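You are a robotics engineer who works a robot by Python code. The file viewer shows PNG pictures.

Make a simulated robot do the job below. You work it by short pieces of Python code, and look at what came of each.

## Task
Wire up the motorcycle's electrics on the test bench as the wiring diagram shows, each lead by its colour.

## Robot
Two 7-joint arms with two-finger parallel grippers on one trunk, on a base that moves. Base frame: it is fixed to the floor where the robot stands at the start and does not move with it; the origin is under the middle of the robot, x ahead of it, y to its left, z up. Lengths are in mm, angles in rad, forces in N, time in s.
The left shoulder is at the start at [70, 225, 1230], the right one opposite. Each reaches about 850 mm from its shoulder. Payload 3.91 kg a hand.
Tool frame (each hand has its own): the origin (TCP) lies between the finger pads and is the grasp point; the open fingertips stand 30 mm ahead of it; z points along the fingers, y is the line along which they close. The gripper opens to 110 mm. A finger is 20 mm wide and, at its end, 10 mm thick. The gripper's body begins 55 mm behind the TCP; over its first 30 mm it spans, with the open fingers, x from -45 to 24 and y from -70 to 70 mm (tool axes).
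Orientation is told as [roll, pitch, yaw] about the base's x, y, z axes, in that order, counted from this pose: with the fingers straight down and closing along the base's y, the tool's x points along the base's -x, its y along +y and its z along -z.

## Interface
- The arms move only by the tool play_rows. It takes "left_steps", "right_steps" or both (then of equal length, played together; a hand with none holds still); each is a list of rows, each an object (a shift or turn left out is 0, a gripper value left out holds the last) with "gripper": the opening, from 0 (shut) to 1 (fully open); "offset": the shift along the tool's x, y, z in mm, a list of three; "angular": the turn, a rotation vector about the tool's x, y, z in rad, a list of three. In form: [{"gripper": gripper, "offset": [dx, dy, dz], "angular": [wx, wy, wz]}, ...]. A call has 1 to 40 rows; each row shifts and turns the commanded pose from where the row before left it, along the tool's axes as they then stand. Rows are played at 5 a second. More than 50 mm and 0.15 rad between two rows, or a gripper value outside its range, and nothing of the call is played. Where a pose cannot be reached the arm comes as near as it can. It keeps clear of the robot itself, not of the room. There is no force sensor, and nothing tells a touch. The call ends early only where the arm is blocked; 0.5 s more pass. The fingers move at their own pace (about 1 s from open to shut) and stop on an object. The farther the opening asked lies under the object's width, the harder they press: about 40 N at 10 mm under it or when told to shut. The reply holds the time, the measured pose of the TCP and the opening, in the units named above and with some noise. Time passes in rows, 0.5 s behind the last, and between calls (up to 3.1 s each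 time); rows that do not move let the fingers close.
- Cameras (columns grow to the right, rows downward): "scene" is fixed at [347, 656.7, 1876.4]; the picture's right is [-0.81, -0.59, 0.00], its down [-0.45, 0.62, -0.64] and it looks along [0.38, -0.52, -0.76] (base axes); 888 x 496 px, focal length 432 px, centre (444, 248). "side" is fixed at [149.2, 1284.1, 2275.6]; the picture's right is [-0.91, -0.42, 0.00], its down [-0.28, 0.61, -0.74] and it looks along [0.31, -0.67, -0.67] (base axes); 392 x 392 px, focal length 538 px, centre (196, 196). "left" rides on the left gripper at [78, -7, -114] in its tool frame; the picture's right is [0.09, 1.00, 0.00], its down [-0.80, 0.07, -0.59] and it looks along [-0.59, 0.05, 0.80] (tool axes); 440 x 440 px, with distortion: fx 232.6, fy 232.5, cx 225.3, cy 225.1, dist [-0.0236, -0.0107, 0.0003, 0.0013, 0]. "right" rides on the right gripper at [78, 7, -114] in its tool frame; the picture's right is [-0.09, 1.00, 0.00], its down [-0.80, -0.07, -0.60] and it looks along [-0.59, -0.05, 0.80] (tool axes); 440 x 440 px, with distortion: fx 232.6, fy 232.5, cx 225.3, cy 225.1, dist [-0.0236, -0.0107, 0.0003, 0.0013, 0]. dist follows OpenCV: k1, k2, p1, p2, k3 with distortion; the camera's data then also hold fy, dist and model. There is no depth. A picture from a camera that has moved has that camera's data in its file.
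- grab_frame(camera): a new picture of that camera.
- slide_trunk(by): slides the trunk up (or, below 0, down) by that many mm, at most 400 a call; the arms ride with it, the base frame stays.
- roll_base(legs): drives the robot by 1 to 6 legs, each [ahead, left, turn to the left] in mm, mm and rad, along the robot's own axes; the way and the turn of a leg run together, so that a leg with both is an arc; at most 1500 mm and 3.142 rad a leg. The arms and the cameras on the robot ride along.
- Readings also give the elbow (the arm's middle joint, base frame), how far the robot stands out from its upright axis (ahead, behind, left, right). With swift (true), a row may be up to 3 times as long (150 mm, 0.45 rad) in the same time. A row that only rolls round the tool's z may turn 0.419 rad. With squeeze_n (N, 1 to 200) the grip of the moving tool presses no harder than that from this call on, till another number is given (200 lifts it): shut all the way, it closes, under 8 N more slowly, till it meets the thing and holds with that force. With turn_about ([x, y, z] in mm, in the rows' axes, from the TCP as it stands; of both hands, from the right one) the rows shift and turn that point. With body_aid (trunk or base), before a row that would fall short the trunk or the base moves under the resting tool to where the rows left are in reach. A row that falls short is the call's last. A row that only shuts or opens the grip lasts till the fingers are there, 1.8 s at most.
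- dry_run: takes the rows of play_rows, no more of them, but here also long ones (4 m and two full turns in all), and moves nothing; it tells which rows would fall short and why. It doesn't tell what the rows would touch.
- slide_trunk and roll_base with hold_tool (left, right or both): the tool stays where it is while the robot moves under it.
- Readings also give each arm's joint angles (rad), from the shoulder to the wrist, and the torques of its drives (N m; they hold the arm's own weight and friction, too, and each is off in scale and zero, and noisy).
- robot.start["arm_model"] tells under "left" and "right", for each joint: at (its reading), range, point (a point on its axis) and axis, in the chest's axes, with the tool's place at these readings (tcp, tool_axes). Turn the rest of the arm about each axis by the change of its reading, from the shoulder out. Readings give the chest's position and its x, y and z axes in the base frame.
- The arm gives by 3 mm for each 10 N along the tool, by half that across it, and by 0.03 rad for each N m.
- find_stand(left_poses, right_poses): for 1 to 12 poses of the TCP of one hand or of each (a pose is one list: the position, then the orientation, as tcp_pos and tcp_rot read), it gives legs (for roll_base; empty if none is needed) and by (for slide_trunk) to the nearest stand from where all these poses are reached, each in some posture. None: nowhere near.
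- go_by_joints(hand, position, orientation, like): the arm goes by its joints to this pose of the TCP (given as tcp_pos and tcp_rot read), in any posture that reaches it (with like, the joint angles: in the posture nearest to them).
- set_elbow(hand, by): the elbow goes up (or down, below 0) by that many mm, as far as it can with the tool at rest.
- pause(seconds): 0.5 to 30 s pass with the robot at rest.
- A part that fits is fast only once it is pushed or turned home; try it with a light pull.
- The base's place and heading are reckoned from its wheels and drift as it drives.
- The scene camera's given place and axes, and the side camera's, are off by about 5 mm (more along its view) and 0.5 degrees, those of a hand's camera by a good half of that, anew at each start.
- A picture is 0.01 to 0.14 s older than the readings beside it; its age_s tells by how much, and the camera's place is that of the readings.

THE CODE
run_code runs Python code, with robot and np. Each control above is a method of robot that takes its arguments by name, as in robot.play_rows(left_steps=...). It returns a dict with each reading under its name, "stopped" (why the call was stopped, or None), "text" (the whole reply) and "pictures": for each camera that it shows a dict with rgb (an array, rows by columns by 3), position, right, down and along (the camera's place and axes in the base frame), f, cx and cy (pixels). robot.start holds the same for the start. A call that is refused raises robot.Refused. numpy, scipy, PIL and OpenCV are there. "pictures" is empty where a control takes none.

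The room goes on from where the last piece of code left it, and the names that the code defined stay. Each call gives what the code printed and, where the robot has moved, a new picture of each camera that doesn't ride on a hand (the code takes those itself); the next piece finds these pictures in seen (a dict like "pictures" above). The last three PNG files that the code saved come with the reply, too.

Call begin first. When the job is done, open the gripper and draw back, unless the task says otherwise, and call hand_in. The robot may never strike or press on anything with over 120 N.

Request:
begin()

```text
The code runs in /workdir/runs/start0.
time_s: 0.0
left_tcp_pos: [361.1, 418.0, 1207.3]
left_tcp_rot: [-0.002, 0.001, 0.0]
left_opening: 110.2
left_joint angles: [0.15, 2.48, -0.007, 1.923, -1.354, 0.899, 1.951]
left_joint torques: [4.52, 7.27, 2.51, -7.91, 0.06, 0.04, 0.12]
left_elbow: [54.4, 408.1, 1467.0]
right_tcp_pos: [372.6, -45.0, 1086.5]
right_tcp_rot: [-0.003, 0.001, -0.001]
right_opening: 110.2
right_joint angles: [2.391, 0.367, -1.991, 2.091, -1.098, 0.609, -3.004]
right_joint torques: [12.29, 2.89, 6.91, -4.93, -0.05, 0.07, -0.03]
right_elbow: [271.9, -312.6, 1433.0]
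trunk travel left (down, up): [-725.0, 215.0]
robot x, y, heading: [3.6, -0.6, 0.005]
stands out: [418.0, 265.0, 488.0, 383.0]
chest position: [3.7, 1.1, 1228.8]
chest axes: [[1.0, 0.0, -0.003], [0.0, 1.0, -0.0013], [0.003, 0.0013, 1.0]]
at 0 s; pictures: scene, side
```

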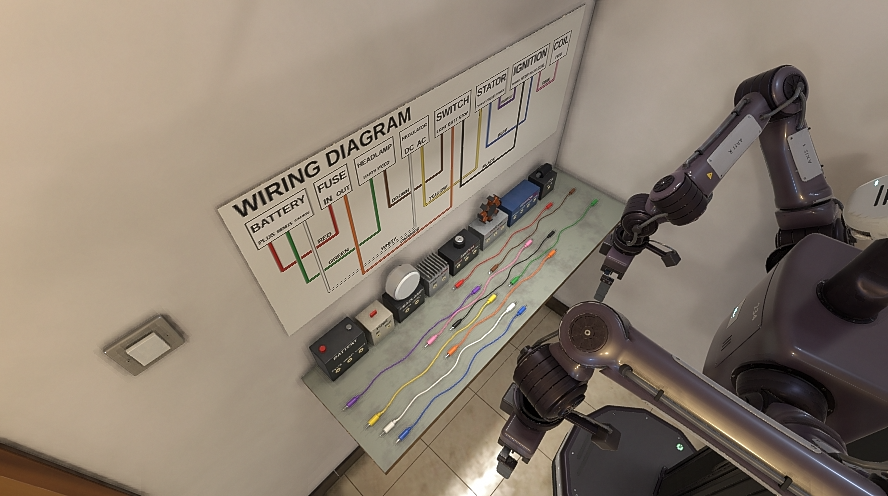

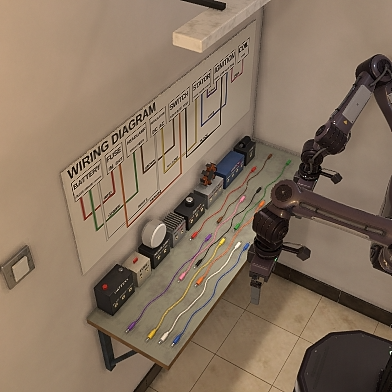

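```python
import cv2, json
from PIL import Image
print(robot.start.keys())
print(robot.start['text'])
print(robot.start['arm_model'])
for k,v in robot.start['pictures'].items():
    print(k,{a:(b if a!='rgb' else b.shape) for a,b in v.items()})
def save(img,name,s=1,box=None):
    if box is not None:
        img=img[box[1]:box[3],box[0]:box[2]]
    if s!=1: img=cv2.resize(img,None,fx=s,fy=s,interpolation=cv2.INTER_CUBIC)
    Image.fromarray(img).save(name)
sc=robot.start['pictures']['scene']
save(sc['rgb'],'a.png',4,(210,0,610,340))
save(sc['rgb'],'b.png',4,(290,150,630,480))
l=robot.grab_frame(camera='left');r=robot.grab_frame(camera='right')
print(l['text']); print({a:(b if a!='rgb' else b.shape) for a,b in l['pictures']['left'].items()})
save(np.hstack([l['pictures']['left']['rgb'],r['pictures']['right']['rgb']]),'c.png',2)
```

```text
dict_keys(['stopped', 'text', 'time_s', 'left_tcp_pos', 'left_tcp_rot', 'left_opening', 'left_joint angles', 'left_joint torques', 'left_elbow', 'right_tcp_pos', 'right_tcp_rot', 'right_opening', 'right_joint angles', 'right_joint torques', 'right_elbow', 'trunk travel left (down, up)', 'robot x, y, heading', 'stands out', 'chest position', 'chest axes', 'pictures', 'arm_model'])
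time_s: 0.0
left_tcp_pos: [361.1, 418.0, 1207.3]
left_tcp_rot: [-0.002, 0.001, 0.0]
left_opening: 110.2
left_joint angles: [0.15, 2.48, -0.007, 1.923, -1.354, 0.899, 1.951]
left_joint torques: [4.52, 7.27, 2.51, -7.91, 0.06, 0.04, 0.12]
left_elbow: [54.4, 408.1, 1467.0]
right_tcp_pos: [372.6, -45.0, 1086.5]
right_tcp_rot: [-0.003, 0.001, -0.001]
right_opening: 110.2
right_joint angles: [2.391, 0.367, -1.991, 2.091, -1.098, 0.609, -3.004]
right_joint torques: [12.29, 2.89, 6.91, -4.93, -0.05, 0.07, -0.03]
right_elbow: [271.9, -312.6, 1433.0]
trunk travel left (down, up): [-725.0, 215.0]
robot x, y, heading: [3.6, -0.6, 0.005]
stands out: [418.0, 265.0, 488.0, 383.0]
chest position: [3.7, 1.1, 1228.8]
chest axes: [[1.0, 0.0, -0.003], [0.0, 1.0, -0.0013], [0.003, 0.0013, 1.0]]
{'left': {'at': [0.15062, 2.48099, -0.00663, 1.92248, -1.35455, 0.89902, 1.95093], 'range': [[-1.15192, 2.96706], [-0.40143, 2.56563], [-2.56563, 2.56563], [0.03491, 2.51327], [-1.46608, 1.46608], [-2.00713, 2.00713], [-3.00197, 3.00197]], 'point': [[66.3, 153.4, 0.6], [66.3, 223.4, 0.7], [55.5, 278.6, 71.0], [49.9, 407.3, 238.0], [330.8, 360.1, 216.8], [352.8, 414.7, 170.3], [353.1, 414.7, 115.3]], 'axis': [[0.0, -1.0, -0.0013], [0.9882, -0.0002, 0.153], [0.1208, -0.6127, -0.7811], [0.0872, 0.7903, -0.6064], [-0.2273, -0.5769, -0.7845], [-0.9286, 0.371, -0.0037], [-0.0045, -0.0013, 1.0]], 'slides': [False, False, False, False, False, False, False], 'tcp': [353.7, 414.9, -19.7], 'tool_axes': [[-1.0, 0.0, -0.0045], [0.0, 1.0, 0.0013], [0.0045, 0.0013, -1.0]]}, 'right': {'at': [2.39128, 0.36617, -1.99142, 2.09038, -1.09781, 0.60842, -3.00389], 'range': [[-1.15192, 2.96706], [-0.40143, 2.56563], [-2.56563, 2.56563], [0.03491, 2.51327], [-1.46608, 1.46608], [-2.00713, 2.00713], [-3.00197, 3.00197]], 'point':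 [[66.3, -156.6, 0.2], [66.3, -226.6, 0.1], [123.5, -258.9, 61.7], [267.2, -317.2, 204.7], [322.6, -53.3, 110.3], [365.4, -47.3, 48.9], [365.6, -47.3, -6.1]], 'axis': [[0.0, -1.0, -0.0013], [0.7335, 0.0009, -0.6797], [0.6347, -0.3589, 0.6844], [-0.5702, 0.3804, 0.7282], [0.8099, 0.1117, 0.5758], [-0.1371, 0.9906, 0.0008], [0.005, 0.0015, -1.0]], 'slides': [False, False, False, False, False, False, False], 'tcp': [366.3, -47.1, -141.1], 'tool_axes': [[-1.0, 0.0001, -0.005], [0.0001, 1.0, 0.0015], [0.005, 0.0015, -1.0]]}}
scene {'position': array([ 347. ,  656.7, 1876.4]), 'right': array([-0.8092, -0.5876,  0.    ]), 'down': array([-0.4493,  0.6187, -0.6444]), 'along': array([ 0.3787, -0.5214, -0.7647]), 'f': 431.8, 'cx': 444.0, 'cy': 248.0, 'age_s': 0.055, 'rgb': (496, 888, 3)}
right {'position': array([ 293.8,  -37.4, 1199.2]), 'right': array([ 8.800e-02,  9.961e-01, -8.000e-04]), 'down': array([ 0.8012, -0.0704,  0.5942]), 'along': array([ 0.5918, -0.0528, -0.8043]), 'f': 232.6, 'cx': 225.3, 'cy': 225.1, 'fy': 232.5, 'dist': array([-0.0236, -0.0107,  0.0003,  0.0013,  0.    ]), 'model': 'radial', 'age_s': 0.037, 'rgb': (440, 440, 3)}
left {'position': array([ 283. ,  412.2, 1320.7]), 'right': array([-8.840e-02,  9.961e-01, -7.000e-04]), 'down': array([0.801 , 0.0716, 0.5943]), 'along': array([ 0.592 ,  0.0519, -0.8042]), 'f': 232.6, 'cx': 225.3, 'cy': 225.1, 'fy': 232.5, 'dist': array([-0.0236, -0.0107,  0.0003,  0.0013,  0.    ]), 'model': 'radial', 'age_s': 0.042, 'rgb': (440, 440, 3)}
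side {'position': array([ 149.2, 1284.1, 2275.6]), 'right': array([-0.9069, -0.4213,  0.    ]), 'down': array([-0.2841,  0.6114, -0.7386]), 'along': array([ 0.3112, -0.6698, -0.6742]), 'f': 538.5, 'cx': 196.0, 'cy': 196.0, 'age_s': 0.046, 'rgb': (392, 392, 3)}
taken
{'position': array([ 283. ,  412.2, 1320.7]), 'right': array([-8.840e-02,  9.961e-01, -7.000e-04]), 'down': array([0.801 , 0.0716, 0.5943]), 'along': array([ 0.592 ,  0.0519, -0.8042]), 'f': 232.6, 'cx': 225.3, 'cy': 225.1, 'fy': 232.5, 'dist': array([-0.0236, -0.0107,  0.0003,  0.0013,  0.    ]), 'model': 'radial', 'age_s': 0.042, 'rgb': (440, 440, 3)}
at 0 s; pictures: a.png, b.png, c.png
```

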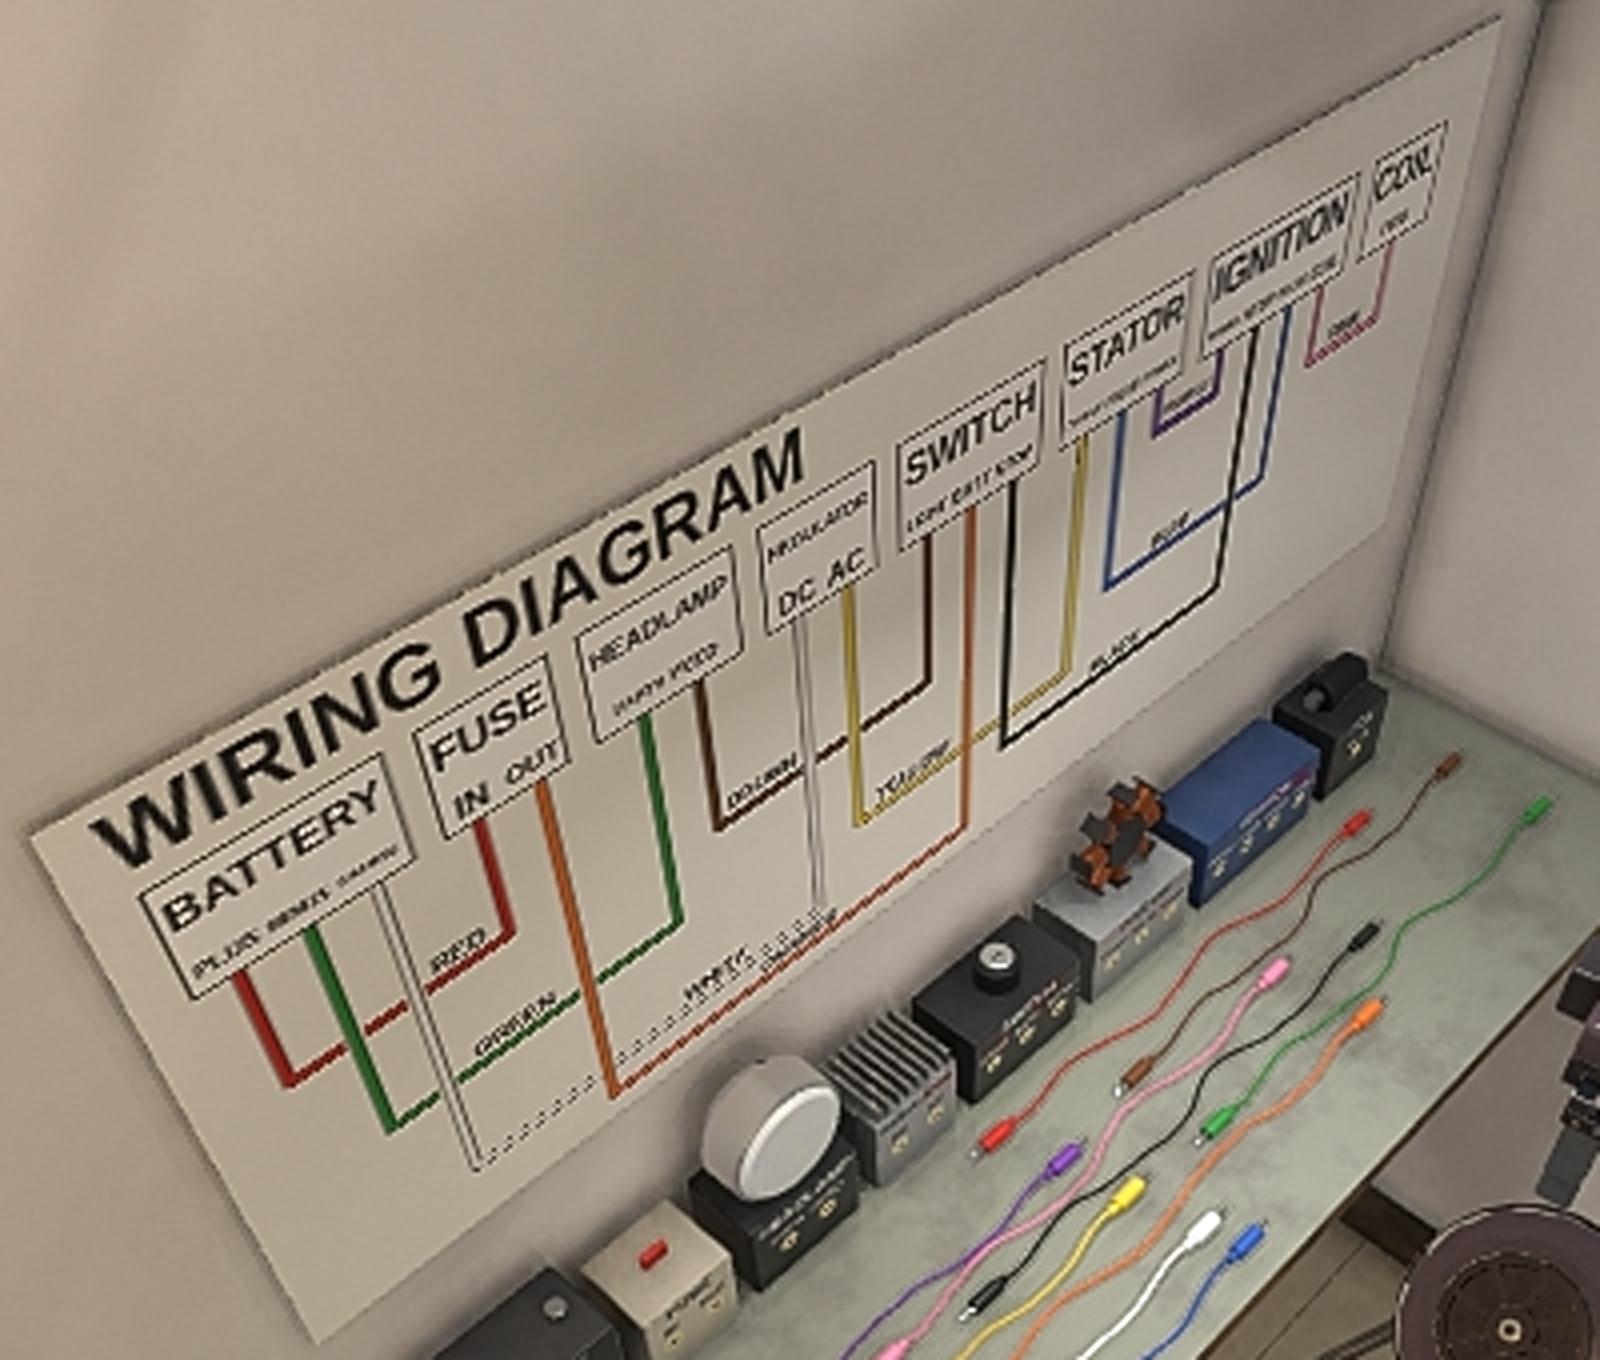

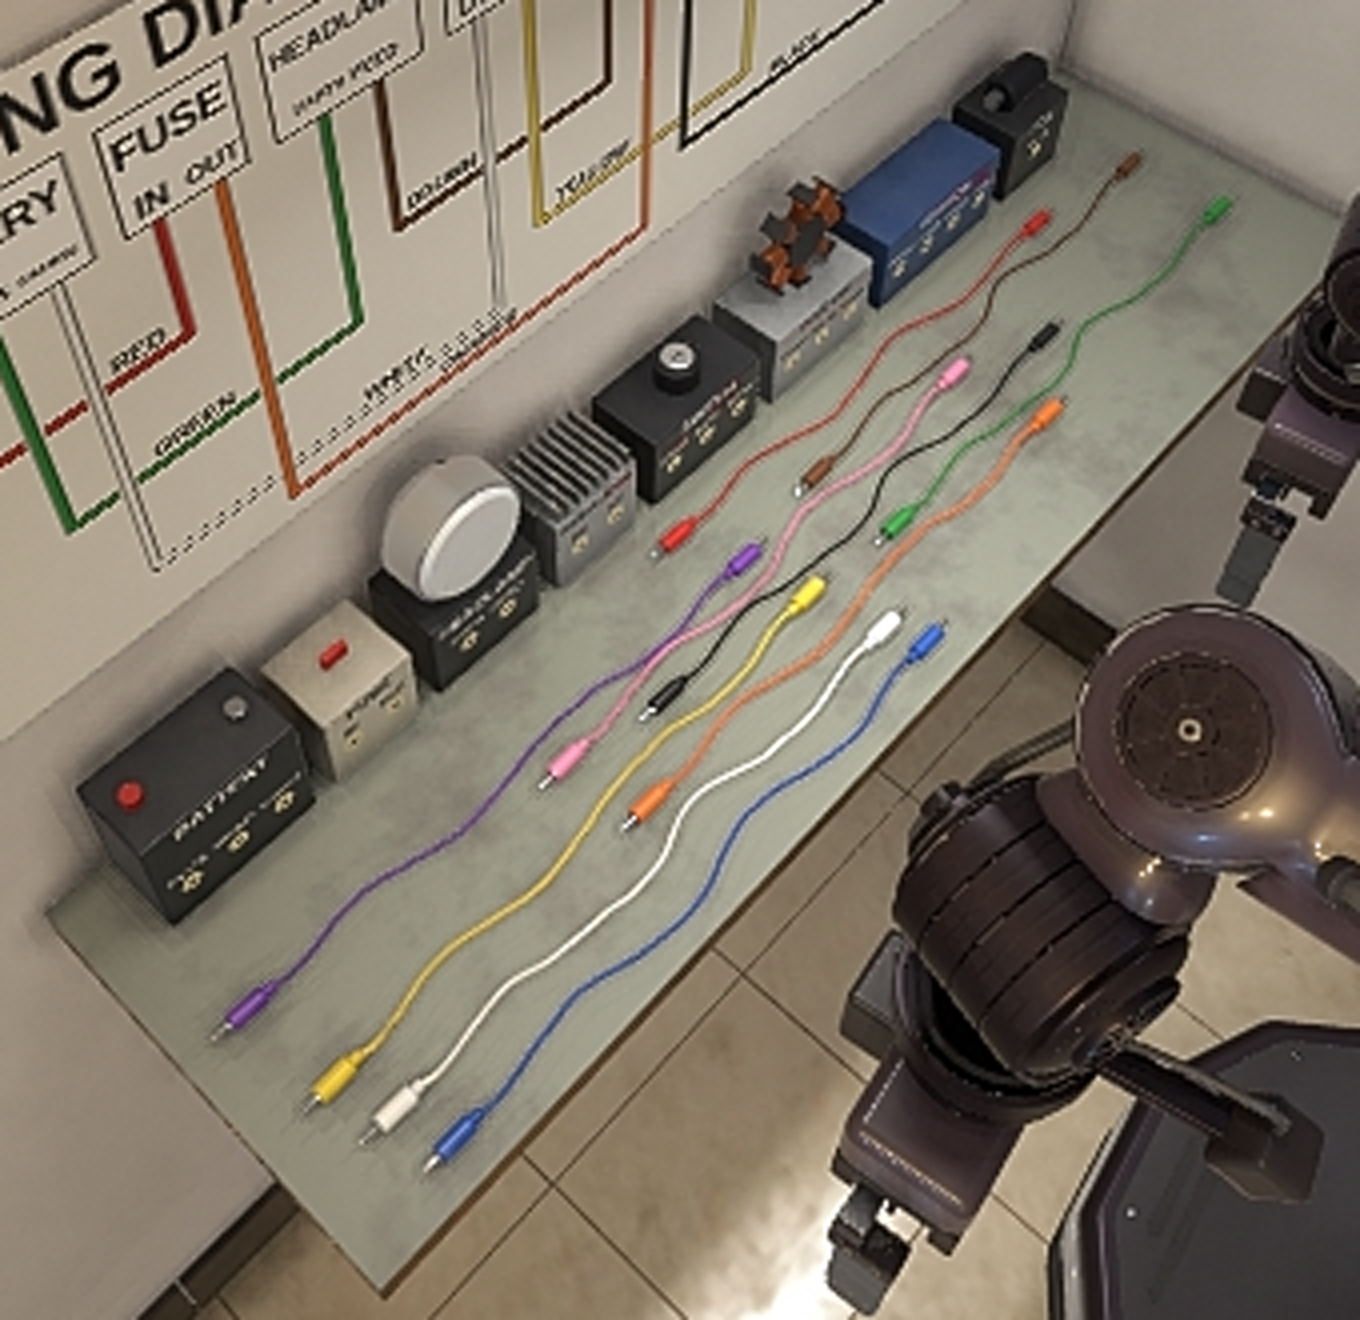

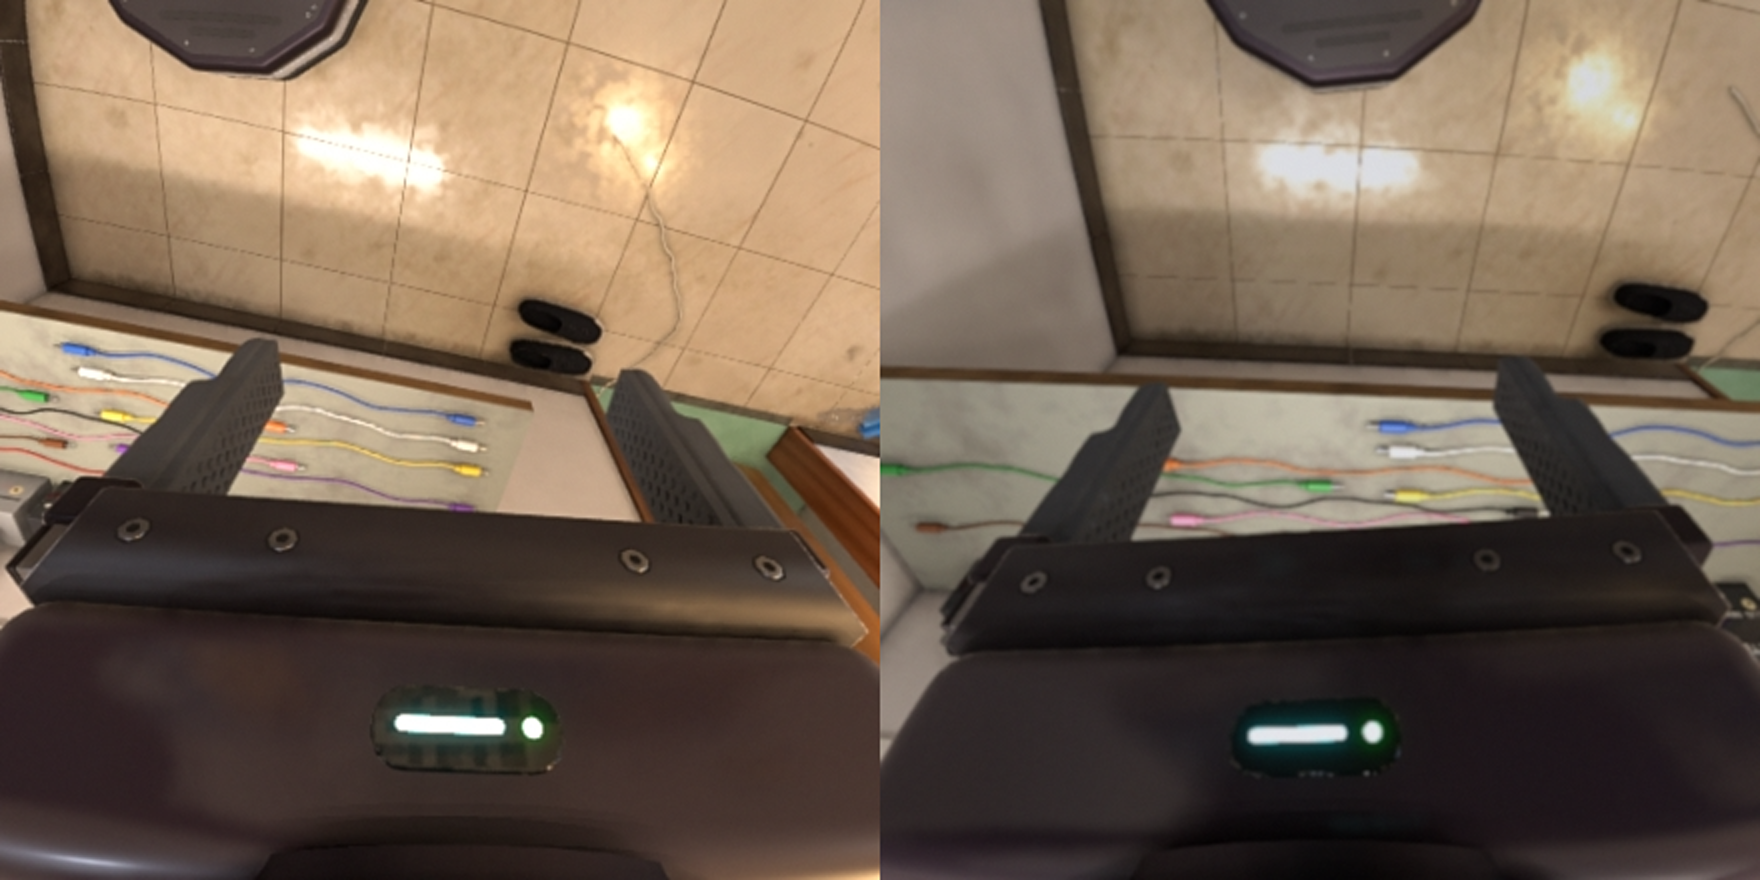

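```python
from scipy.spatial.transform import Rotation as Rot
from scipy.optimize import least_squares
np.set_printoptions(precision=2,suppress=True,linewidth=150)
def Kof(c): return np.array([[c['f'],0,c['cx']],[0,c.get('fy',c['f']),c['cy']],[0,0,1.]])
def Rof(c):
    M=np.array([c['right'],c['down'],c['along']],float).T
    U,_,Vt=np.linalg.svd(M); return U@Vt
def ray(c,uv):
    p=cv2.undistortPoints(np.array([[uv]],float),Kof(c),np.array(c.get('dist',np.zeros(5)),float))[0,0]
    d=Rof(c)@np.array([p[0],p[1],1]); return np.array(c['position'],float),d/np.linalg.norm(d)
def proj(c,P):
    P=np.atleast_2d(np.array(P,float)); q=(P-c['position'])@Rof(c)
    uv,_=cv2.projectPoints(q,np.zeros(3),np.zeros(3),Kof(c),np.array(c.get('dist',np.zeros(5)),float))
    return uv[:,0]
def tri(obs):
    A=np.zeros((3,3));b=np.zeros(3)
    for c,uv in obs:
        o,d=ray(c,uv);M=np.eye(3)-np.outer(d,d);A+=M;b+=M@o
    P=np.linalg.solve(A,b)
    return P,[float(np.round(np.linalg.norm(proj(c,P)[0]-uv),1)) for c,uv in obs]
def onplane(c,uv,ax,val):
    o,d=ray(c,uv); return o+d*(val-o[ax])/d[ax]
L0=l['pictures']['left'];R0=r['pictures']['right'];sd=robot.start['pictures']['side']
print(tri([(sc,(403.75,435)),(L0,(231,210))]))
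print(tri([(sc,(521.25,310.75)),(L0,(39,174.5)),(R0,(256.5,213.5))]))
print(tri([(sc,(386.75,473.75)),(L0,(266.5,204)),(sd,(168,367))]))
print(tri([(sc,(594,202.5)),(R0,(6,234.5))]))
save(sd['rgb'],'a.png',4,(50,20,330,392))
```

```text
(array([611.74, 454.6 , 807.44]), [0.8, 0.6])
(array([547.38,  -1.5 , 823.9 ]), [2.3, 3.2, 1.0])
(array([588.7 , 544.1 , 799.31]), [3.0, 1.1, 1.5])
(array([ 571.23, -567.27,  798.26]), [0.1, 0.2])
at 0 s; pictures: a.png
```

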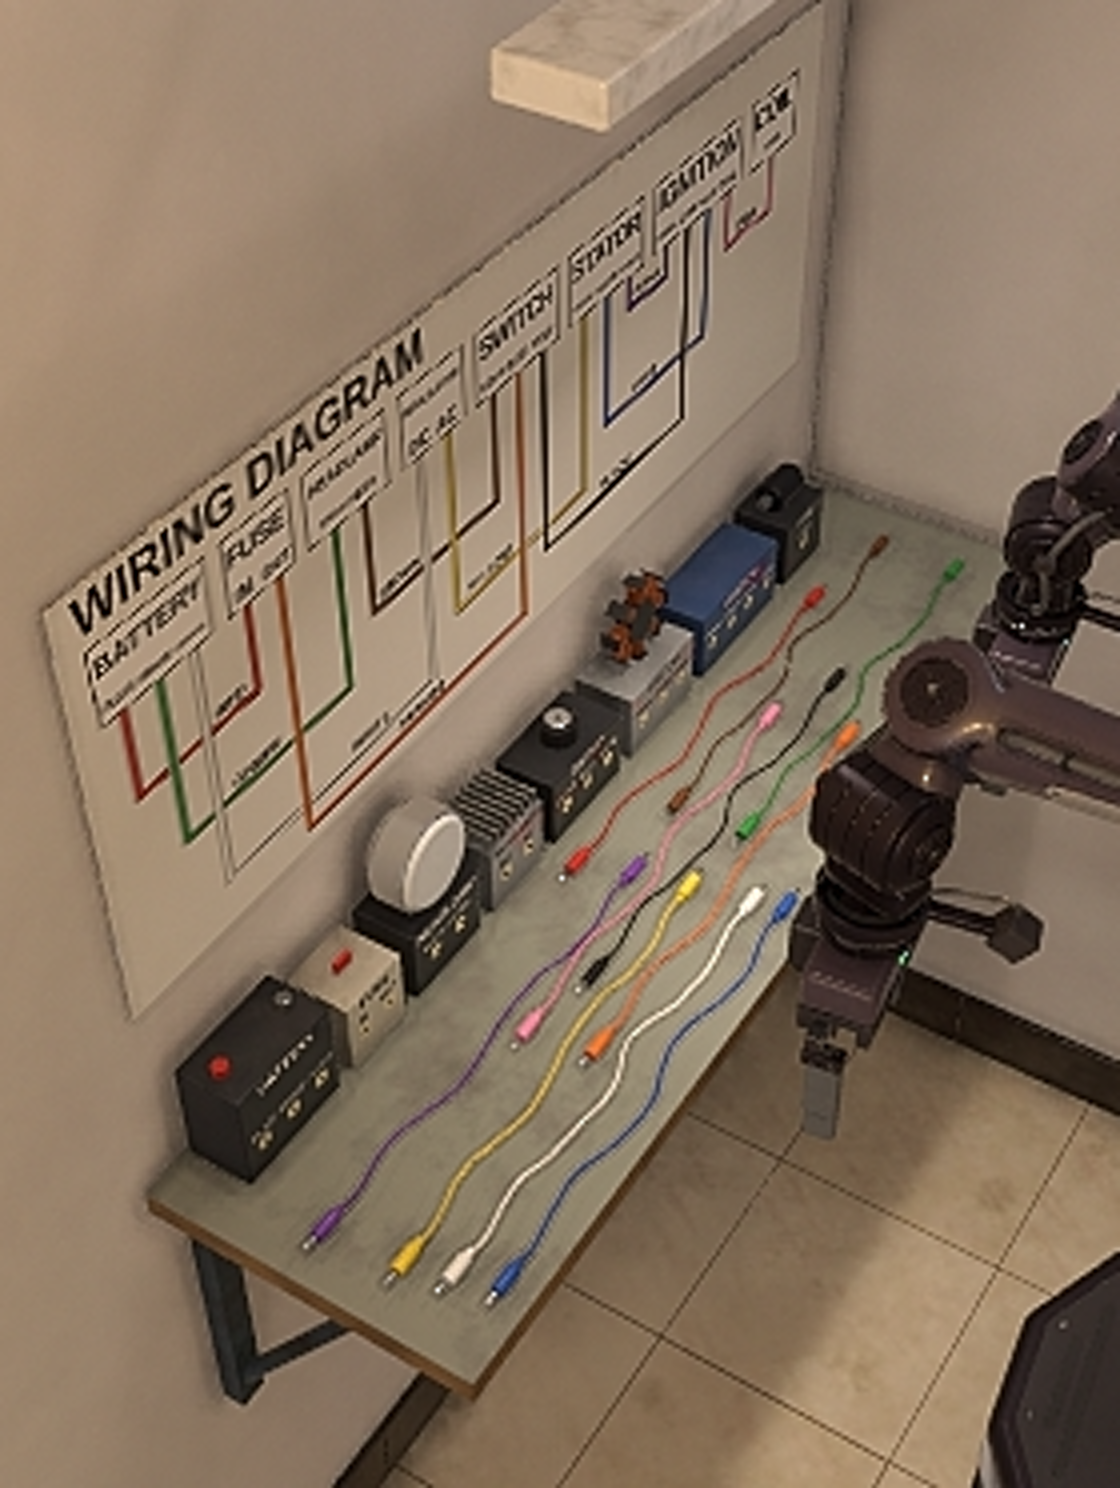

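```python
def ortho(c,z,x0,x1,y0,y1,s=1.0,grid=100):
    # image up=+x, left=+y
    xs=np.arange(x1,x0,-1/s);ys=np.arange(y1,y0,-1/s)
    X,Y=np.meshgrid(xs,ys,indexing='ij')
    P=np.stack([X,Y,np.full_like(X,z)],-1).reshape(-1,3)
    uv=projn(c,P).reshape(X.shape+(2,)).astype(np.float32)
    im=cv2.remap(c['rgb'],uv[...,0],uv[...,1],cv2.INTER_CUBIC).copy()
    if grid:
        for x in range(int(np.ceil(x0/grid))*grid,int(x1),grid):
            r_=int(round((x1-x)*s)); cv2.line(im,(0,r_),(12,r_),(255,255,0),1);cv2.putText(im,str(x),(14,r_+4),0,0.45,(255,255,0),1)
            for y in range(int(np.ceil(y0/grid))*grid,int(y1),grid):
                cv2.drawMarker(im,(int(round((y1-y)*s)),r_),(0,255,255),cv2.MARKER_CROSS,7,1)
        for y in range(int(np.ceil(y0/grid))*grid,int(y1),grid):
            c_=int(round((y1-y)*s)); cv2.line(im,(c_,0),(c_,12),(255,255,0),1);cv2.putText(im,str(y),(c_-14,26),0,0.45,(255,255,0),1)
    return im
def projn(c,P):
    q=(np.atleast_2d(P)-c['position'])@Rof(c)
    z=np.where(q[:,2]>1,q[:,2],1e-3)
    x=q[:,0]/z;y=q[:,1]/z
    k1,k2,p1,p2,k3=c.get('dist',np.zeros(5))
    r2=np.minimum(x*x+y*y,3.0);rad=1+k1*r2+k2*r2**2
    xd=x*rad+2*p1*x*y+p2*(r2+2*x*x);yd=y*rad+p1*(r2+2*y*y)+2*p2*x*y
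    return np.clip(np.stack([c['f']*xd+c['cx'],c.get('fy',c['f'])*yd+c['cy']],-1),-1e4,1e4)
save(ortho(sc,805,400,1050,-800,650,1.2),'a.png')
for n,uv in dict(corner_fl=(386.75,473.75),corner_bl=(302,378),corner_br=(556,167),edge_r=(623,203),edge_f=(552,296),bat_l=(334,381),bat_r=(369,350),coil_l=(541,200),coil_r=(555,189)).items():
    print(n,onplane(sc,uv,2,800))
```

```text
corner_fl [592.31 539.42 800.  ]
corner_bl [919.05 497.37 800.  ]
corner_br [ 770.14 -663.98  800.  ]
edge_r [ 485.99 -623.34  800.  ]
edge_f [ 509.61 -115.04  800.  ]
bat_l [845.89 454.25 800.  ]
bat_r [831.94 335.97 800.  ]
coil_l [ 730.4  -464.99  800.  ]
coil_r [ 716.17 -547.58  800.  ]
at 0 s; pictures: a.png
```

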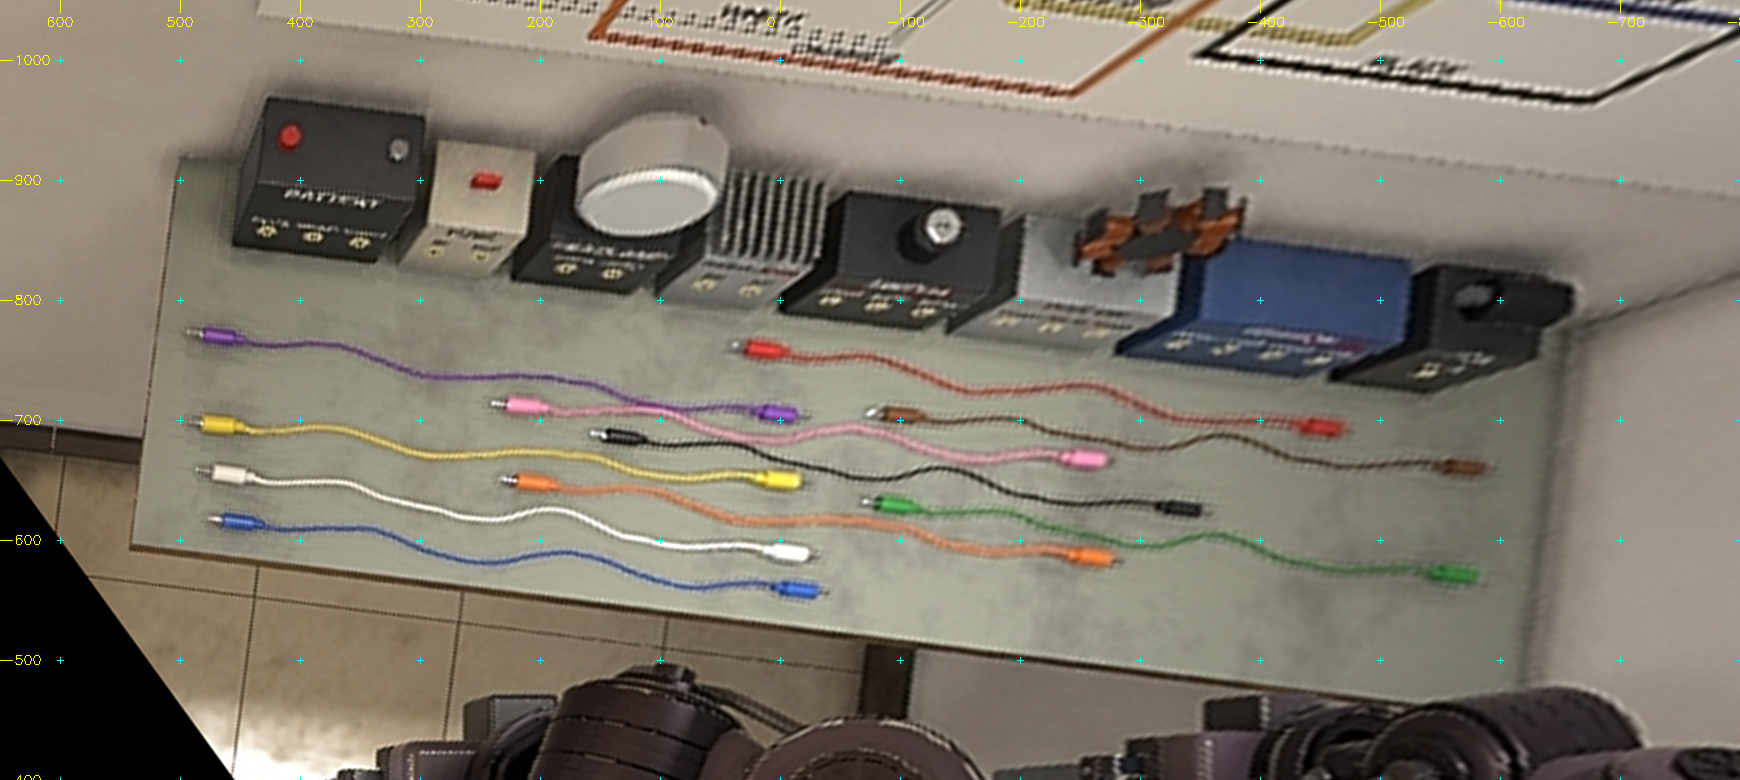

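```python
import time
RREF=np.diag([-1.,1,-1])
def rpy2R(rpy): return Rot.from_euler('xyz',rpy).as_matrix()@RREF
def R2rpy(R): return Rot.from_matrix(R@RREF).as_euler('xyz')
TH=-0.125
def Rz(a): return Rot.from_euler('z',a).as_matrix()
def B(u,v,z): return Rz(TH)@np.array([u,v,z],float)
def toB(P): return np.asarray(P,float)@Rz(TH)
def ORI(az,tilt,roll=0): return rpy2R([roll,-tilt,az+TH])
def pose6(p,R): return [float(a) for a in list(p)+list(R2rpy(R))]
t=np.radians(25)
Lp=[pose6(B(745,530,860),ORI(0,t)),pose6(B(745,60,860),ORI(0,t)),pose6(B(550,520,830),ORI(np.pi/2,t)),pose6(B(550,60,830),ORI(-np.pi/2,t)),pose6(B(700,560,830),ORI(np.pi/2,t))]
Rp=[pose6(B(745,-415,860),ORI(0,t)),pose6(B(745,60,860),ORI(0,t)),pose6(B(640,-490,830),ORI(-np.pi/2,t)),pose6(B(550,60,830),ORI(-np.pi/2,t)),pose6(B(640,-20,830),ORI(np.pi/2,t))]
print(robot.find_stand(left_poses=Lp,right_poses=Rp))
print([m for m in dir(robot) if not m.startswith('_')])
for h in ['left','right']:
    m=robot.start['arm_model'][h];p=np.array(m['point']+[m['tcp']]);print(np.linalg.norm(np.diff(p,axis=0),axis=1))
```

```text
{'stopped': None, 'text': 'legs: [[225.0, 0.0, 0.0]]\nby: 0.0', 'legs': [[225.0, 0.0, 0.0]], 'by': 0.0, 'pictures': {}}
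['Refused', 'start']
[ 70.    90.03 210.91 285.63  75.02  55.   135.  ]
[ 70.    90.05 210.94 285.7   75.09  55.   135.  ]
at 0 s; pictures: scene, side
```

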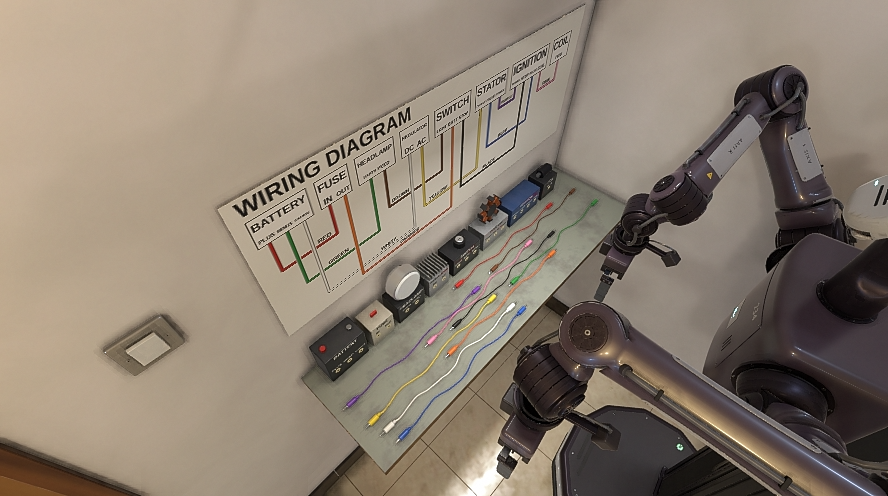

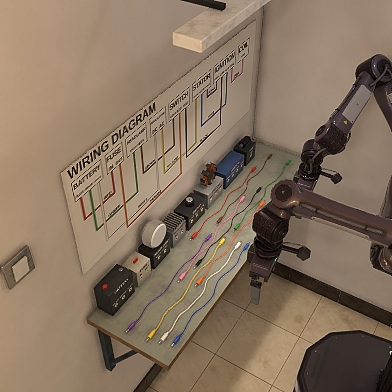

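```python
AM=robot.start['arm_model']
def rod(a,t):
    K=np.array([[0,-a[2],a[1]],[a[2],0,-a[0]],[-a[1],a[0],0]]);return np.eye(3)+np.sin(t)*K+(1-np.cos(t))*K@K
MD={}
for h in AM:
    m=AM[h];ax=np.array(m['axis']);ax/=np.linalg.norm(ax,axis=1)[:,None]
    MD[h]=dict(at=np.array(m['at']),ax=ax,pt=np.array(m['point']),tcp=np.array(m['tcp']),R=np.array(m['tool_axes']).T,rng=np.array(m['range']))
def fk(h,q):
    m=MD[h];R=np.eye(3);t=np.zeros(3);pts=[];axs=[]
    for i in range(7):
        pts.append(R@m['pt'][i]+t);axs.append(R@m['ax'][i])
        Ri=rod(m['ax'][i],q[i]-m['at'][i]);ti=m['pt'][i]-Ri@m['pt'][i]
        t=R@ti+t;R=R@Ri
    return R@m['tcp']+t,R@m['R'],np.array(pts),np.array(axs)
def ik(h,p,R,q0,it=60,center=0.0):
    m=MD[h];q=np.array(q0,float);lo,hi=m['rng'].T;mid=(lo+hi)/2;hw=(hi-lo)/2
    for k in range(it):
        pp,RR,pts,axs=fk(h,q)
        e=np.r_[(p-pp)/300,Rot.from_matrix(R@RR.T).as_rotvec()]
        J=np.vstack([np.cross(axs,pp-pts).T/300,axs.T])
        Jp=J.T@np.linalg.inv(J@J.T+1e-4*np.eye(6))
        dq=Jp@e
        if center and k<it-6:
            g=-((q-mid)/hw)**5/hw;dq+=center*(np.eye(7)-Jp@J)@g
        n=np.abs(dq).max()
        if n>0.4:dq*=0.4/n
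        q=np.clip(q+dq,lo,hi)
        if not center and np.linalg.norm(e)<1e-4:break
    pp,RR,pts,axs=fk(h,q)
    err=np.linalg.norm(p-pp)+300*np.linalg.norm(Rot.from_matrix(R@RR.T).as_rotvec())
    return q,err,min((q-lo).min(),(hi-q).min()),pts
rng=np.random.default_rng(0)
def bestik(h,p,R,n=6):
    best=None
    lo,hi=MD[h]['rng'].T
    for k in range(n):
        q0=MD[h]['at'] if k==0 else lo+(hi-lo)*rng.uniform(.15,.85,7)
        q,e,mg,pts=ik(h,p,R,q0,40,0.3)
        if e<2 and (best is None or mg>best[1]):best=(q,mg,pts)
    return best
def Rb(az,t): return rpy2R([0,-t,az])
t0=time.time()
for (u0,zc) in [(200,1230),(200,1130),(150,1130),(250,1230),(230,1330)]:
    print(u0,zc)
    for h,Ps in [('left',[((745,530,860),0),((745,250,860),0),((745,0,860),0),((550,520,830),1),((700,560,830),1),((550,60,830),-1),((700,60,830),-1),((640,-20,830),1)]),('right',[((745,-415,860),0),((745,-150,860),0),((745,100,860),0),((640,-490,830),-1),((550,60,830),-1),((640,-20,830),1)])]:
        out=[]
        for p,a in Ps:
            b=bestik(h,np.array(p)-[u0,70,zc],Rb(a*np.pi/2,t),4)
            out.append(None if b is None else round(b[1],2))
        print('  ',h,out)
print(time.time()-t0)
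```

```text
200 1230
   left [np.float64(0.69), np.float64(0.41), np.float64(0.36), np.float64(0.27), np.float64(0.37), np.float64(0.18), np.float64(0.59), np.float64(0.02)]
   right [np.float64(0.69), np.float64(0.49), np.float64(0.17), np.float64(0.42), np.float64(0.1), np.float64(0.52)]
200 1130
   left [np.float64(0.42), np.float64(0.22), np.float64(0.17), np.float64(0.33), np.float64(0.13), None, np.float64(0.37), None]
   right [np.float64(0.31), np.float64(0.26), np.float64(0.27), np.float64(0.27), np.float64(0.12), np.float64(0.33)]
150 1130
   left [np.float64(0.23), np.float64(0.3), np.float64(0.13), None, np.float64(0.19), np.float64(0.4), None, None]
   right [np.float64(0.2), np.float64(0.32), np.float64(0.28), np.float64(0.23), np.float64(0.11), np.float64(0.41)]
250 1230
   left [np.float64(0.71), np.float64(0.34), np.float64(0.39), np.float64(0.34), np.float64(0.18), np.float64(0.44), np.float64(0.63), None]
   right [np.float64(0.05), np.float64(0.42), np.float64(0.44), np.float64(0.41), np.float64(0.08), np.float64(0.38)]
230 1330
   left [np.float64(0.86), np.float64(0.73), np.float64(0.45), np.float64(0.63), np.float64(0.64), None, np.float64(0.28), np.float64(0.08)]
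   right [np.float64(0.6), np.float64(0.77), np.float64(0.56), np.float64(0.11), np.float64(0.11), np.float64(0.67)]
9.82127332687378
at 0 s; pictures: none, as the robot has not moved
```

```python
ST={}
def upd(r):
    global ST
    if 'left_tcp_pos' in r or 'right_tcp_pos' in r:
        ST={**ST,**{k:v for k,v in r.items() if k not in('pictures',)}}
    return r
r=upd(robot.roll_base(legs=[[0,0,-0.13],[206,70,0]]))
print(r['text'])
```

```text
time_s: 3.1
left_tcp_pos: [628.3, 408.8, 1206.7]
left_tcp_rot: [-0.003, 0.003, -0.131]
left_opening: 110.2
left_joint angles: [0.152, 2.482, -0.007, 1.923, -1.356, 0.901, 1.95]
left_joint torques: [4.91, 7.15, 2.34, -7.54, -0.04, 0.09, 0.15]
left_elbow: [322.8, 441.1, 1465.8]
right_tcp_pos: [579.6, -51.5, 1087.1]
right_tcp_rot: [0.0, 0.002, -0.131]
right_opening: 110.2
right_joint angles: [2.391, 0.365, -1.991, 2.091, -1.098, 0.609, -3.004]
right_joint torques: [12.79, 3.36, 7.19, -4.75, -0.04, -0.04, 0.06]
right_elbow: [442.0, -306.9, 1431.4]
trunk travel left (down, up): [-725.0, 215.0]
robot x, y, heading: [217.2, 37.1, -0.129]
stands out: [419.0, 265.0, 488.0, 382.0]
chest position: [220.1, 42.6, 1229.5]
chest axes: [[0.9914, -0.1311, -0.0034], [0.1311, 0.9914, -0.0015], [0.0035, 0.001, 1.0]]
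at 3 s; pictures: scene, side
```

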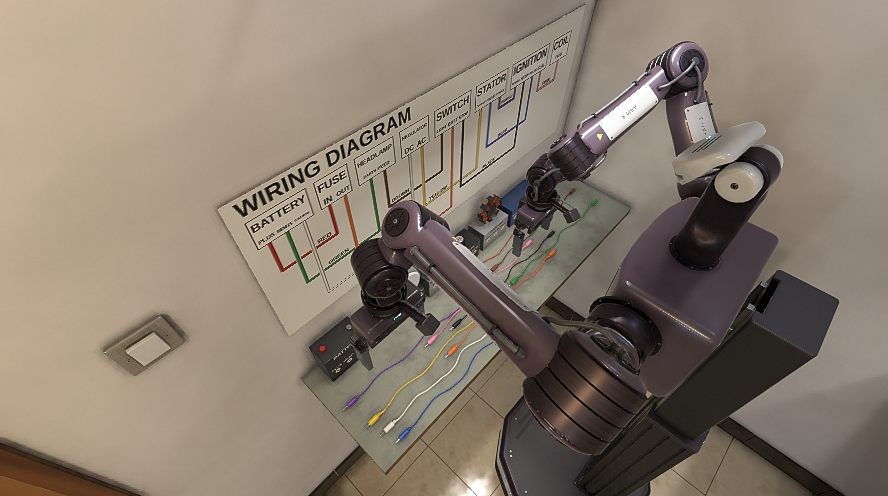

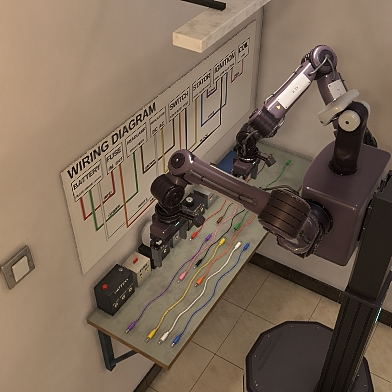

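```python
def onu(c,uv,u):
    o,d=ray(c,uv);o=toB(o);d=toB(d);return o+d*(u-o[0])/d[0]
for uv in [(288,337),(217,208),(585,4),(556,130),(270,238),(562,60)]: print(onu(sc,uv,845))
def meas(h): return np.array(ST[h+'_tcp_pos'],float),rpy2R(ST[h+'_tcp_rot'])
CMD={h:meas(h) for h in['left','right']}
GR={'left':1.0,'right':1.0}
def mkrows(p0,R0,wps,step=30,astep=0.12):
    rows=[];poses=[]
    for (p1,R1) in wps:
        rv=Rot.from_matrix(R1@R0.T).as_rotvec()
        n=int(max(1,np.ceil(np.linalg.norm(p1-p0)/step),np.ceil(np.linalg.norm(rv)/astep)))
        pp,RR=p0,R0
        for i in range(1,n+1):
            p=p0+(p1-p0)*i/n;R=Rot.from_rotvec(rv*i/n).as_matrix()@R0
            rows.append(dict(offset=[float(a) for a in RR.T@(p-pp)],angular=[float(a) for a in Rot.from_matrix(RR.T@R).as_rotvec()]))
            poses.append((p,R));pp,RR=p,R
        p0,R0=p1,R1
    return rows,poses
def dry(h,wps,**k):
    rows,_=mkrows(*CMD[h],wps,step=k.get('step',45),astep=k.get('astep',.14))
    return robot.dry_run(**{h+'_steps':rows})['text']
print(dry('left',[(B(600,400,1180),ORI(0,np.radians(70)))]))
print(dry('right',[(B(600,-200,1180),ORI(0,np.radians(70)))]))
```

```text
[845.   589.29 999.88]
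[ 845.   586.5 1405.8]
[ 845.   -485.21 1407.83]
[ 845.   -486.86 1006.99]
[ 845.    532.99 1291.55]
[ 845.   -422.95 1275.1 ]
left hand would fall short: row 7, 8, 9 (row 7: joint 4 at its end (1 is at the shoulder); short by 9.0 mm and 0.122 rad; the last pose is in reach with the trunk moved by -150.0 mm; with body_aid the robot looks for a place from which the rows are in reach)
right hand would fall short: row 5, 6, 7, 8, 9 (row 5: joint 4, 7 at its end (1 is at the shoulder); short by 26.0 mm and 0.14 rad; the last pose is in reach with the trunk moved by -200.0 mm; with body_aid the robot looks for a place from which the rows are in reach)
at 3 s; pictures: scene, side
```

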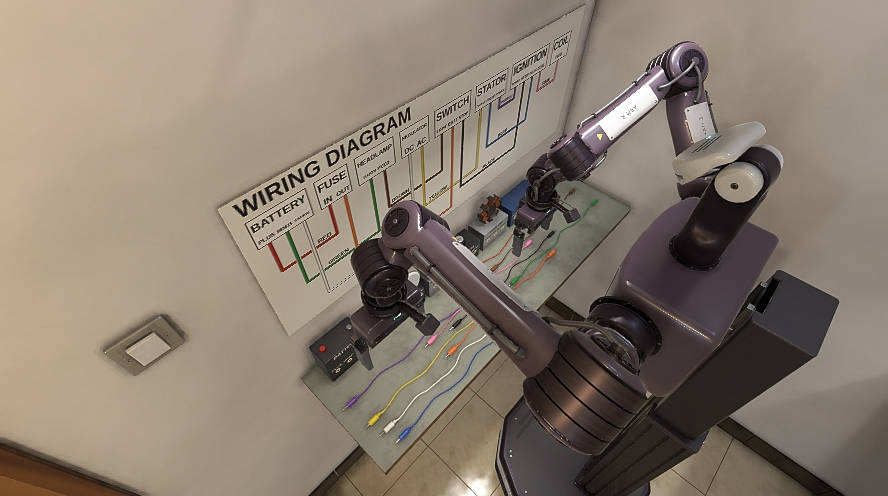

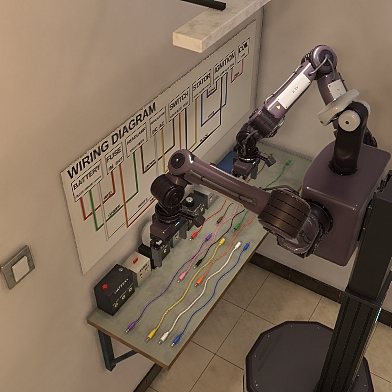

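```python
def chest(): 
    return np.array(ST['chest position']),np.array(ST['chest axes']).T
print(chest())
def to_chest(p,R):
    c,A=chest(); return A.T@(p-c),A.T@R
for h in ['left','right']:
    pp,RR,_,_=fk(h,ST[h+'_joint angles']);print(pp,to_chest(*meas(h))[0], to_chest(*meas(h))[1].round(3).ravel(), RR.round(3).ravel())
def sols(h,p,R,n=40):
    lo,hi=MD[h]['rng'].T;out=[]
    pc,Rc=to_chest(p,R);c,A=chest()
    for k in range(n):
        q,e,mg,pts=ik(h,pc,Rc,lo+(hi-lo)*rng.uniform(.05,.95,7),60,0.3)
        if e<2 and all(np.abs(q-o[0]).max()>0.3 for o in out): out.append((q,mg,toB(A@pts[3]+c)))
    return sorted(out,key=lambda o:-o[1])
for h,v in [('left',300),('right',-160)]:
    for az,u in [(0,745),(1,620),(-1,620)]:
        print(h,az)
        for q,mg,el in sols(h,B(u,v,860),ORI(az*np.pi/2,t),25)[:6]: print('   ',q,round(mg,2),el)
```

```text
(array([ 220.1,   42.6, 1229.5]), array([[ 0.99,  0.13,  0.  ],
       [-0.13,  0.99,  0.  ],
       [-0.  , -0.  ,  1.  ]]))
[353.14 414.72 -19.31] [356.76 416.6  -21.01] [-1. -0.  0. -0.  1. -0. -0. -0. -1.] [-1. -0.  0. -0.  1.  0. -0.  0. -1.]
[ 365.78  -47.   -141.36] [ 369.23  -45.95 -141.24] [-1. -0.  0. -0.  1.  0. -0.  0. -1.] [-1. -0.  0. -0.  1.  0. -0.  0. -1.]
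left 0
    [ 1.19  0.96 -1.51  1.77 -1.01 -0.55  2.21] 0.46 [ 458.28  525.46 1160.88]
    [ 0.12  0.04  0.16  1.8  -0.81 -1.46  0.68] 0.44 [337.41 306.77 934.68]
    [ 0.08 -0.03 -0.05  1.83  0.47 -1.47 -0.42] 0.37 [325.35 283.2  932.44]
    [ 0.13 -0.05 -0.09  1.8   0.82 -1.46 -0.74] 0.35 [338.58 274.35 935.14]
    [ 0.85  0.91 -1.06  1.75 -1.14 -0.68  2.07] 0.33 [ 437.02  518.6  1107.27]
left 1
    [ 1.84  0.38 -2.39  1.87 -1.26 -0.02 -1.74] 0.18 [ 558.26  390.17 1292.2 ]
left -1
    [ 1.51  1.21 -1.94  1.91 -0.9   0.18  0.69] 0.57 [ 405.76  565.78 1215.22]
    [ 1.08  1.22 -1.42  1.89 -1.07  0.11  0.61] 0.4 [ 391.07  567.1  1175.36]
    [-1.02  2.24  0.33  1.96 -0.38  0.32  0.94] 0.14 [ 455.48  522.21 1314.57]
    [ 0.52  1.09 -0.7   1.84 -1.34 -0.05  0.51] 0.12 [ 371.2   551.82 1106.8 ]
    [ 1.97 -0.16  2.57  1.89  1.03  0.12  1.62] 0.0 [ 561.03  252.53 1330.93]
right 0
    [ 0.13  0.04  0.12  1.79 -0.79 -1.46  0.68] 0.44 [ 336.27 -173.07  935.15]
    [ 0.1  -0.03 -0.09  1.81  0.59 -1.47 -0.51] 0.37 [ 328.53 -146.08  933.52]
    [ 0.93  0.9  -1.15  1.74 -1.12 -0.66  2.1 ] 0.35 [ 441.76 -381.99 1115.24]
right 1
    [ 1.41  1.19 -1.81  1.9  -0.95  0.16  0.68] 0.52 [ 403.22 -429.47 1203.97]
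    [ 1.02  1.19 -1.34  1.88 -1.11  0.08  0.61] 0.36 [ 389.67 -429.01 1165.49]
    [-1.04  2.27  0.35  1.95 -0.37  0.32  0.95] 0.12 [ 456.41 -384.04 1314.39]
right -1
    [ 1.85  0.34 -2.4   1.86 -1.24  0.   -1.73] 0.17 [ 557.39 -246.52 1295.8 ]
at 3 s; pictures: none, as the robot has not moved
```

```python
def track(h,q,wps,cB,center=0.3):
    # wps in bench frame; chest at cB, aligned
    mgs=[];p0,R0,_,_=fk(h,q);worst=0
    for p,R in wps:
        p=np.array(p,float)-cB;rv=Rot.from_matrix(R@R0.T).as_rotvec()
        n=int(max(1,np.linalg.norm(p-p0)/60,np.linalg.norm(rv)/.25))+1
        for i in range(1,n+1):
            q,e,mg,pts=ik(h,p0+(p-p0)*i/n,Rot.from_rotvec(rv*i/n).as_matrix()@R0,q,14,center);mgs.append(mg);worst=max(worst,e)
        p0,R0=p,R
    return q,min(mgs),worst
t=np.radians(22)
for zc in [1300,1370,1440]:
  for u0 in [213,260]:
    cB=np.array([u0,70,zc]);print(zc,u0)
    for h,home,Ps in [('left',(650,300,900),[((745,530,860),0),((745,250,860),0),((745,0,860),0),((550,520,830),1),((700,560,830),1),((550,60,830),-1),((700,60,830),-1),((640,-20,830),1),((600,290,830),1)]),('right',(650,-160,900),[((745,-415,860),0),((745,-150,860),0),((745,100,860),0),((640,-490,830),-1),((550,60,830),-1),((640,-20,830),1),((620,-200,830),-1),((600,290,830),1)])]:
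        q0,e,mg,_=ik(h,np.array(home)-cB,Rb(0,t),[0.1,0.1,0,1.6,0,-1,0],60,.3)
        out=[]
        for p,a in Ps:
            q,mg,w=track(h,q0,[(p,Rb(a*np.pi/2,t))],cB)
            out.append('%.2f'%mg if w<3 else 'X%d'%w)
        print('  ',h,q0,out)
```

```text
1300 213
   left [-0.25 -0.02  0.05  2.07 -0.09 -1.44  0.04] ['0.25', '0.44', '0.31', '0.43', '0.47', '0.09', '0.12', '0.07', '0.20']
   right [-0.25 -0.01  0.03  2.07 -0.07 -1.44  0.04] ['0.24', '0.42', '0.37', '0.45', '0.03', 'X33', '0.25', '0.09']
1300 260
   left [-0.42 -0.03  0.06  2.2  -0.11 -1.4   0.05] ['0.15', '0.47', '0.38', '0.30', '0.36', '0.18', '0.08', '0.11', '0.20']
   right [-0.42 -0.02  0.04  2.21 -0.08 -1.4   0.04] ['0.14', '0.42', '0.39', '0.34', '0.01', 'X65', '0.25', '0.14']
1370 213
   left [-0.26  0.14  0.01  1.89 -0.35 -1.23  0.4 ] ['0.51', '0.58', '0.30', '0.61', '0.59', '0.44', '0.43', 'X31', '0.41']
   right [-0.26  0.14 -0.    1.89 -0.33 -1.23  0.39] ['0.50', '0.57', '0.37', '0.58', '0.24', '0.25', '0.47', '0.12']
1370 260
   left [-0.42  0.18  0.01  2.01 -0.35 -1.18  0.46] ['0.52', '0.63', '0.37', '0.50', '0.55', '0.51', '0.40', '0.04', '0.40']
   right [-0.42  0.18 -0.01  2.02 -0.33 -1.19  0.44] ['0.51', '0.61', '0.45', '0.53', '0.20', '0.29', '0.46', '0.19']
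1440 213
   left [-0.23  0.24 -0.12  1.68 -0.25 -1.03  0.44] ['0.65', '0.58', '0.19', '0.60', '0.62', '0.66', '0.39', 'X78', '0.53']
   right [-0.23  0.24 -0.12  1.68 -0.23 -1.03  0.44] ['0.65', '0.61', '0.29', '0.65', '0.25', '0.50', '0.54', 'X85']
1440 260
   left [-0.38  0.28 -0.12  1.8  -0.21 -0.99  0.46] ['0.68', '0.62', '0.27', '0.58', '0.65', '0.72', '0.50', 'X84', '0.53']
   right [-0.38  0.28 -0.13  1.8  -0.2  -1.    0.45] ['0.68', '0.65', '0.36', '0.66', '0.32', '0.53', '0.58', '0.07']
at 3 s; pictures: none, as the robot has not moved
```

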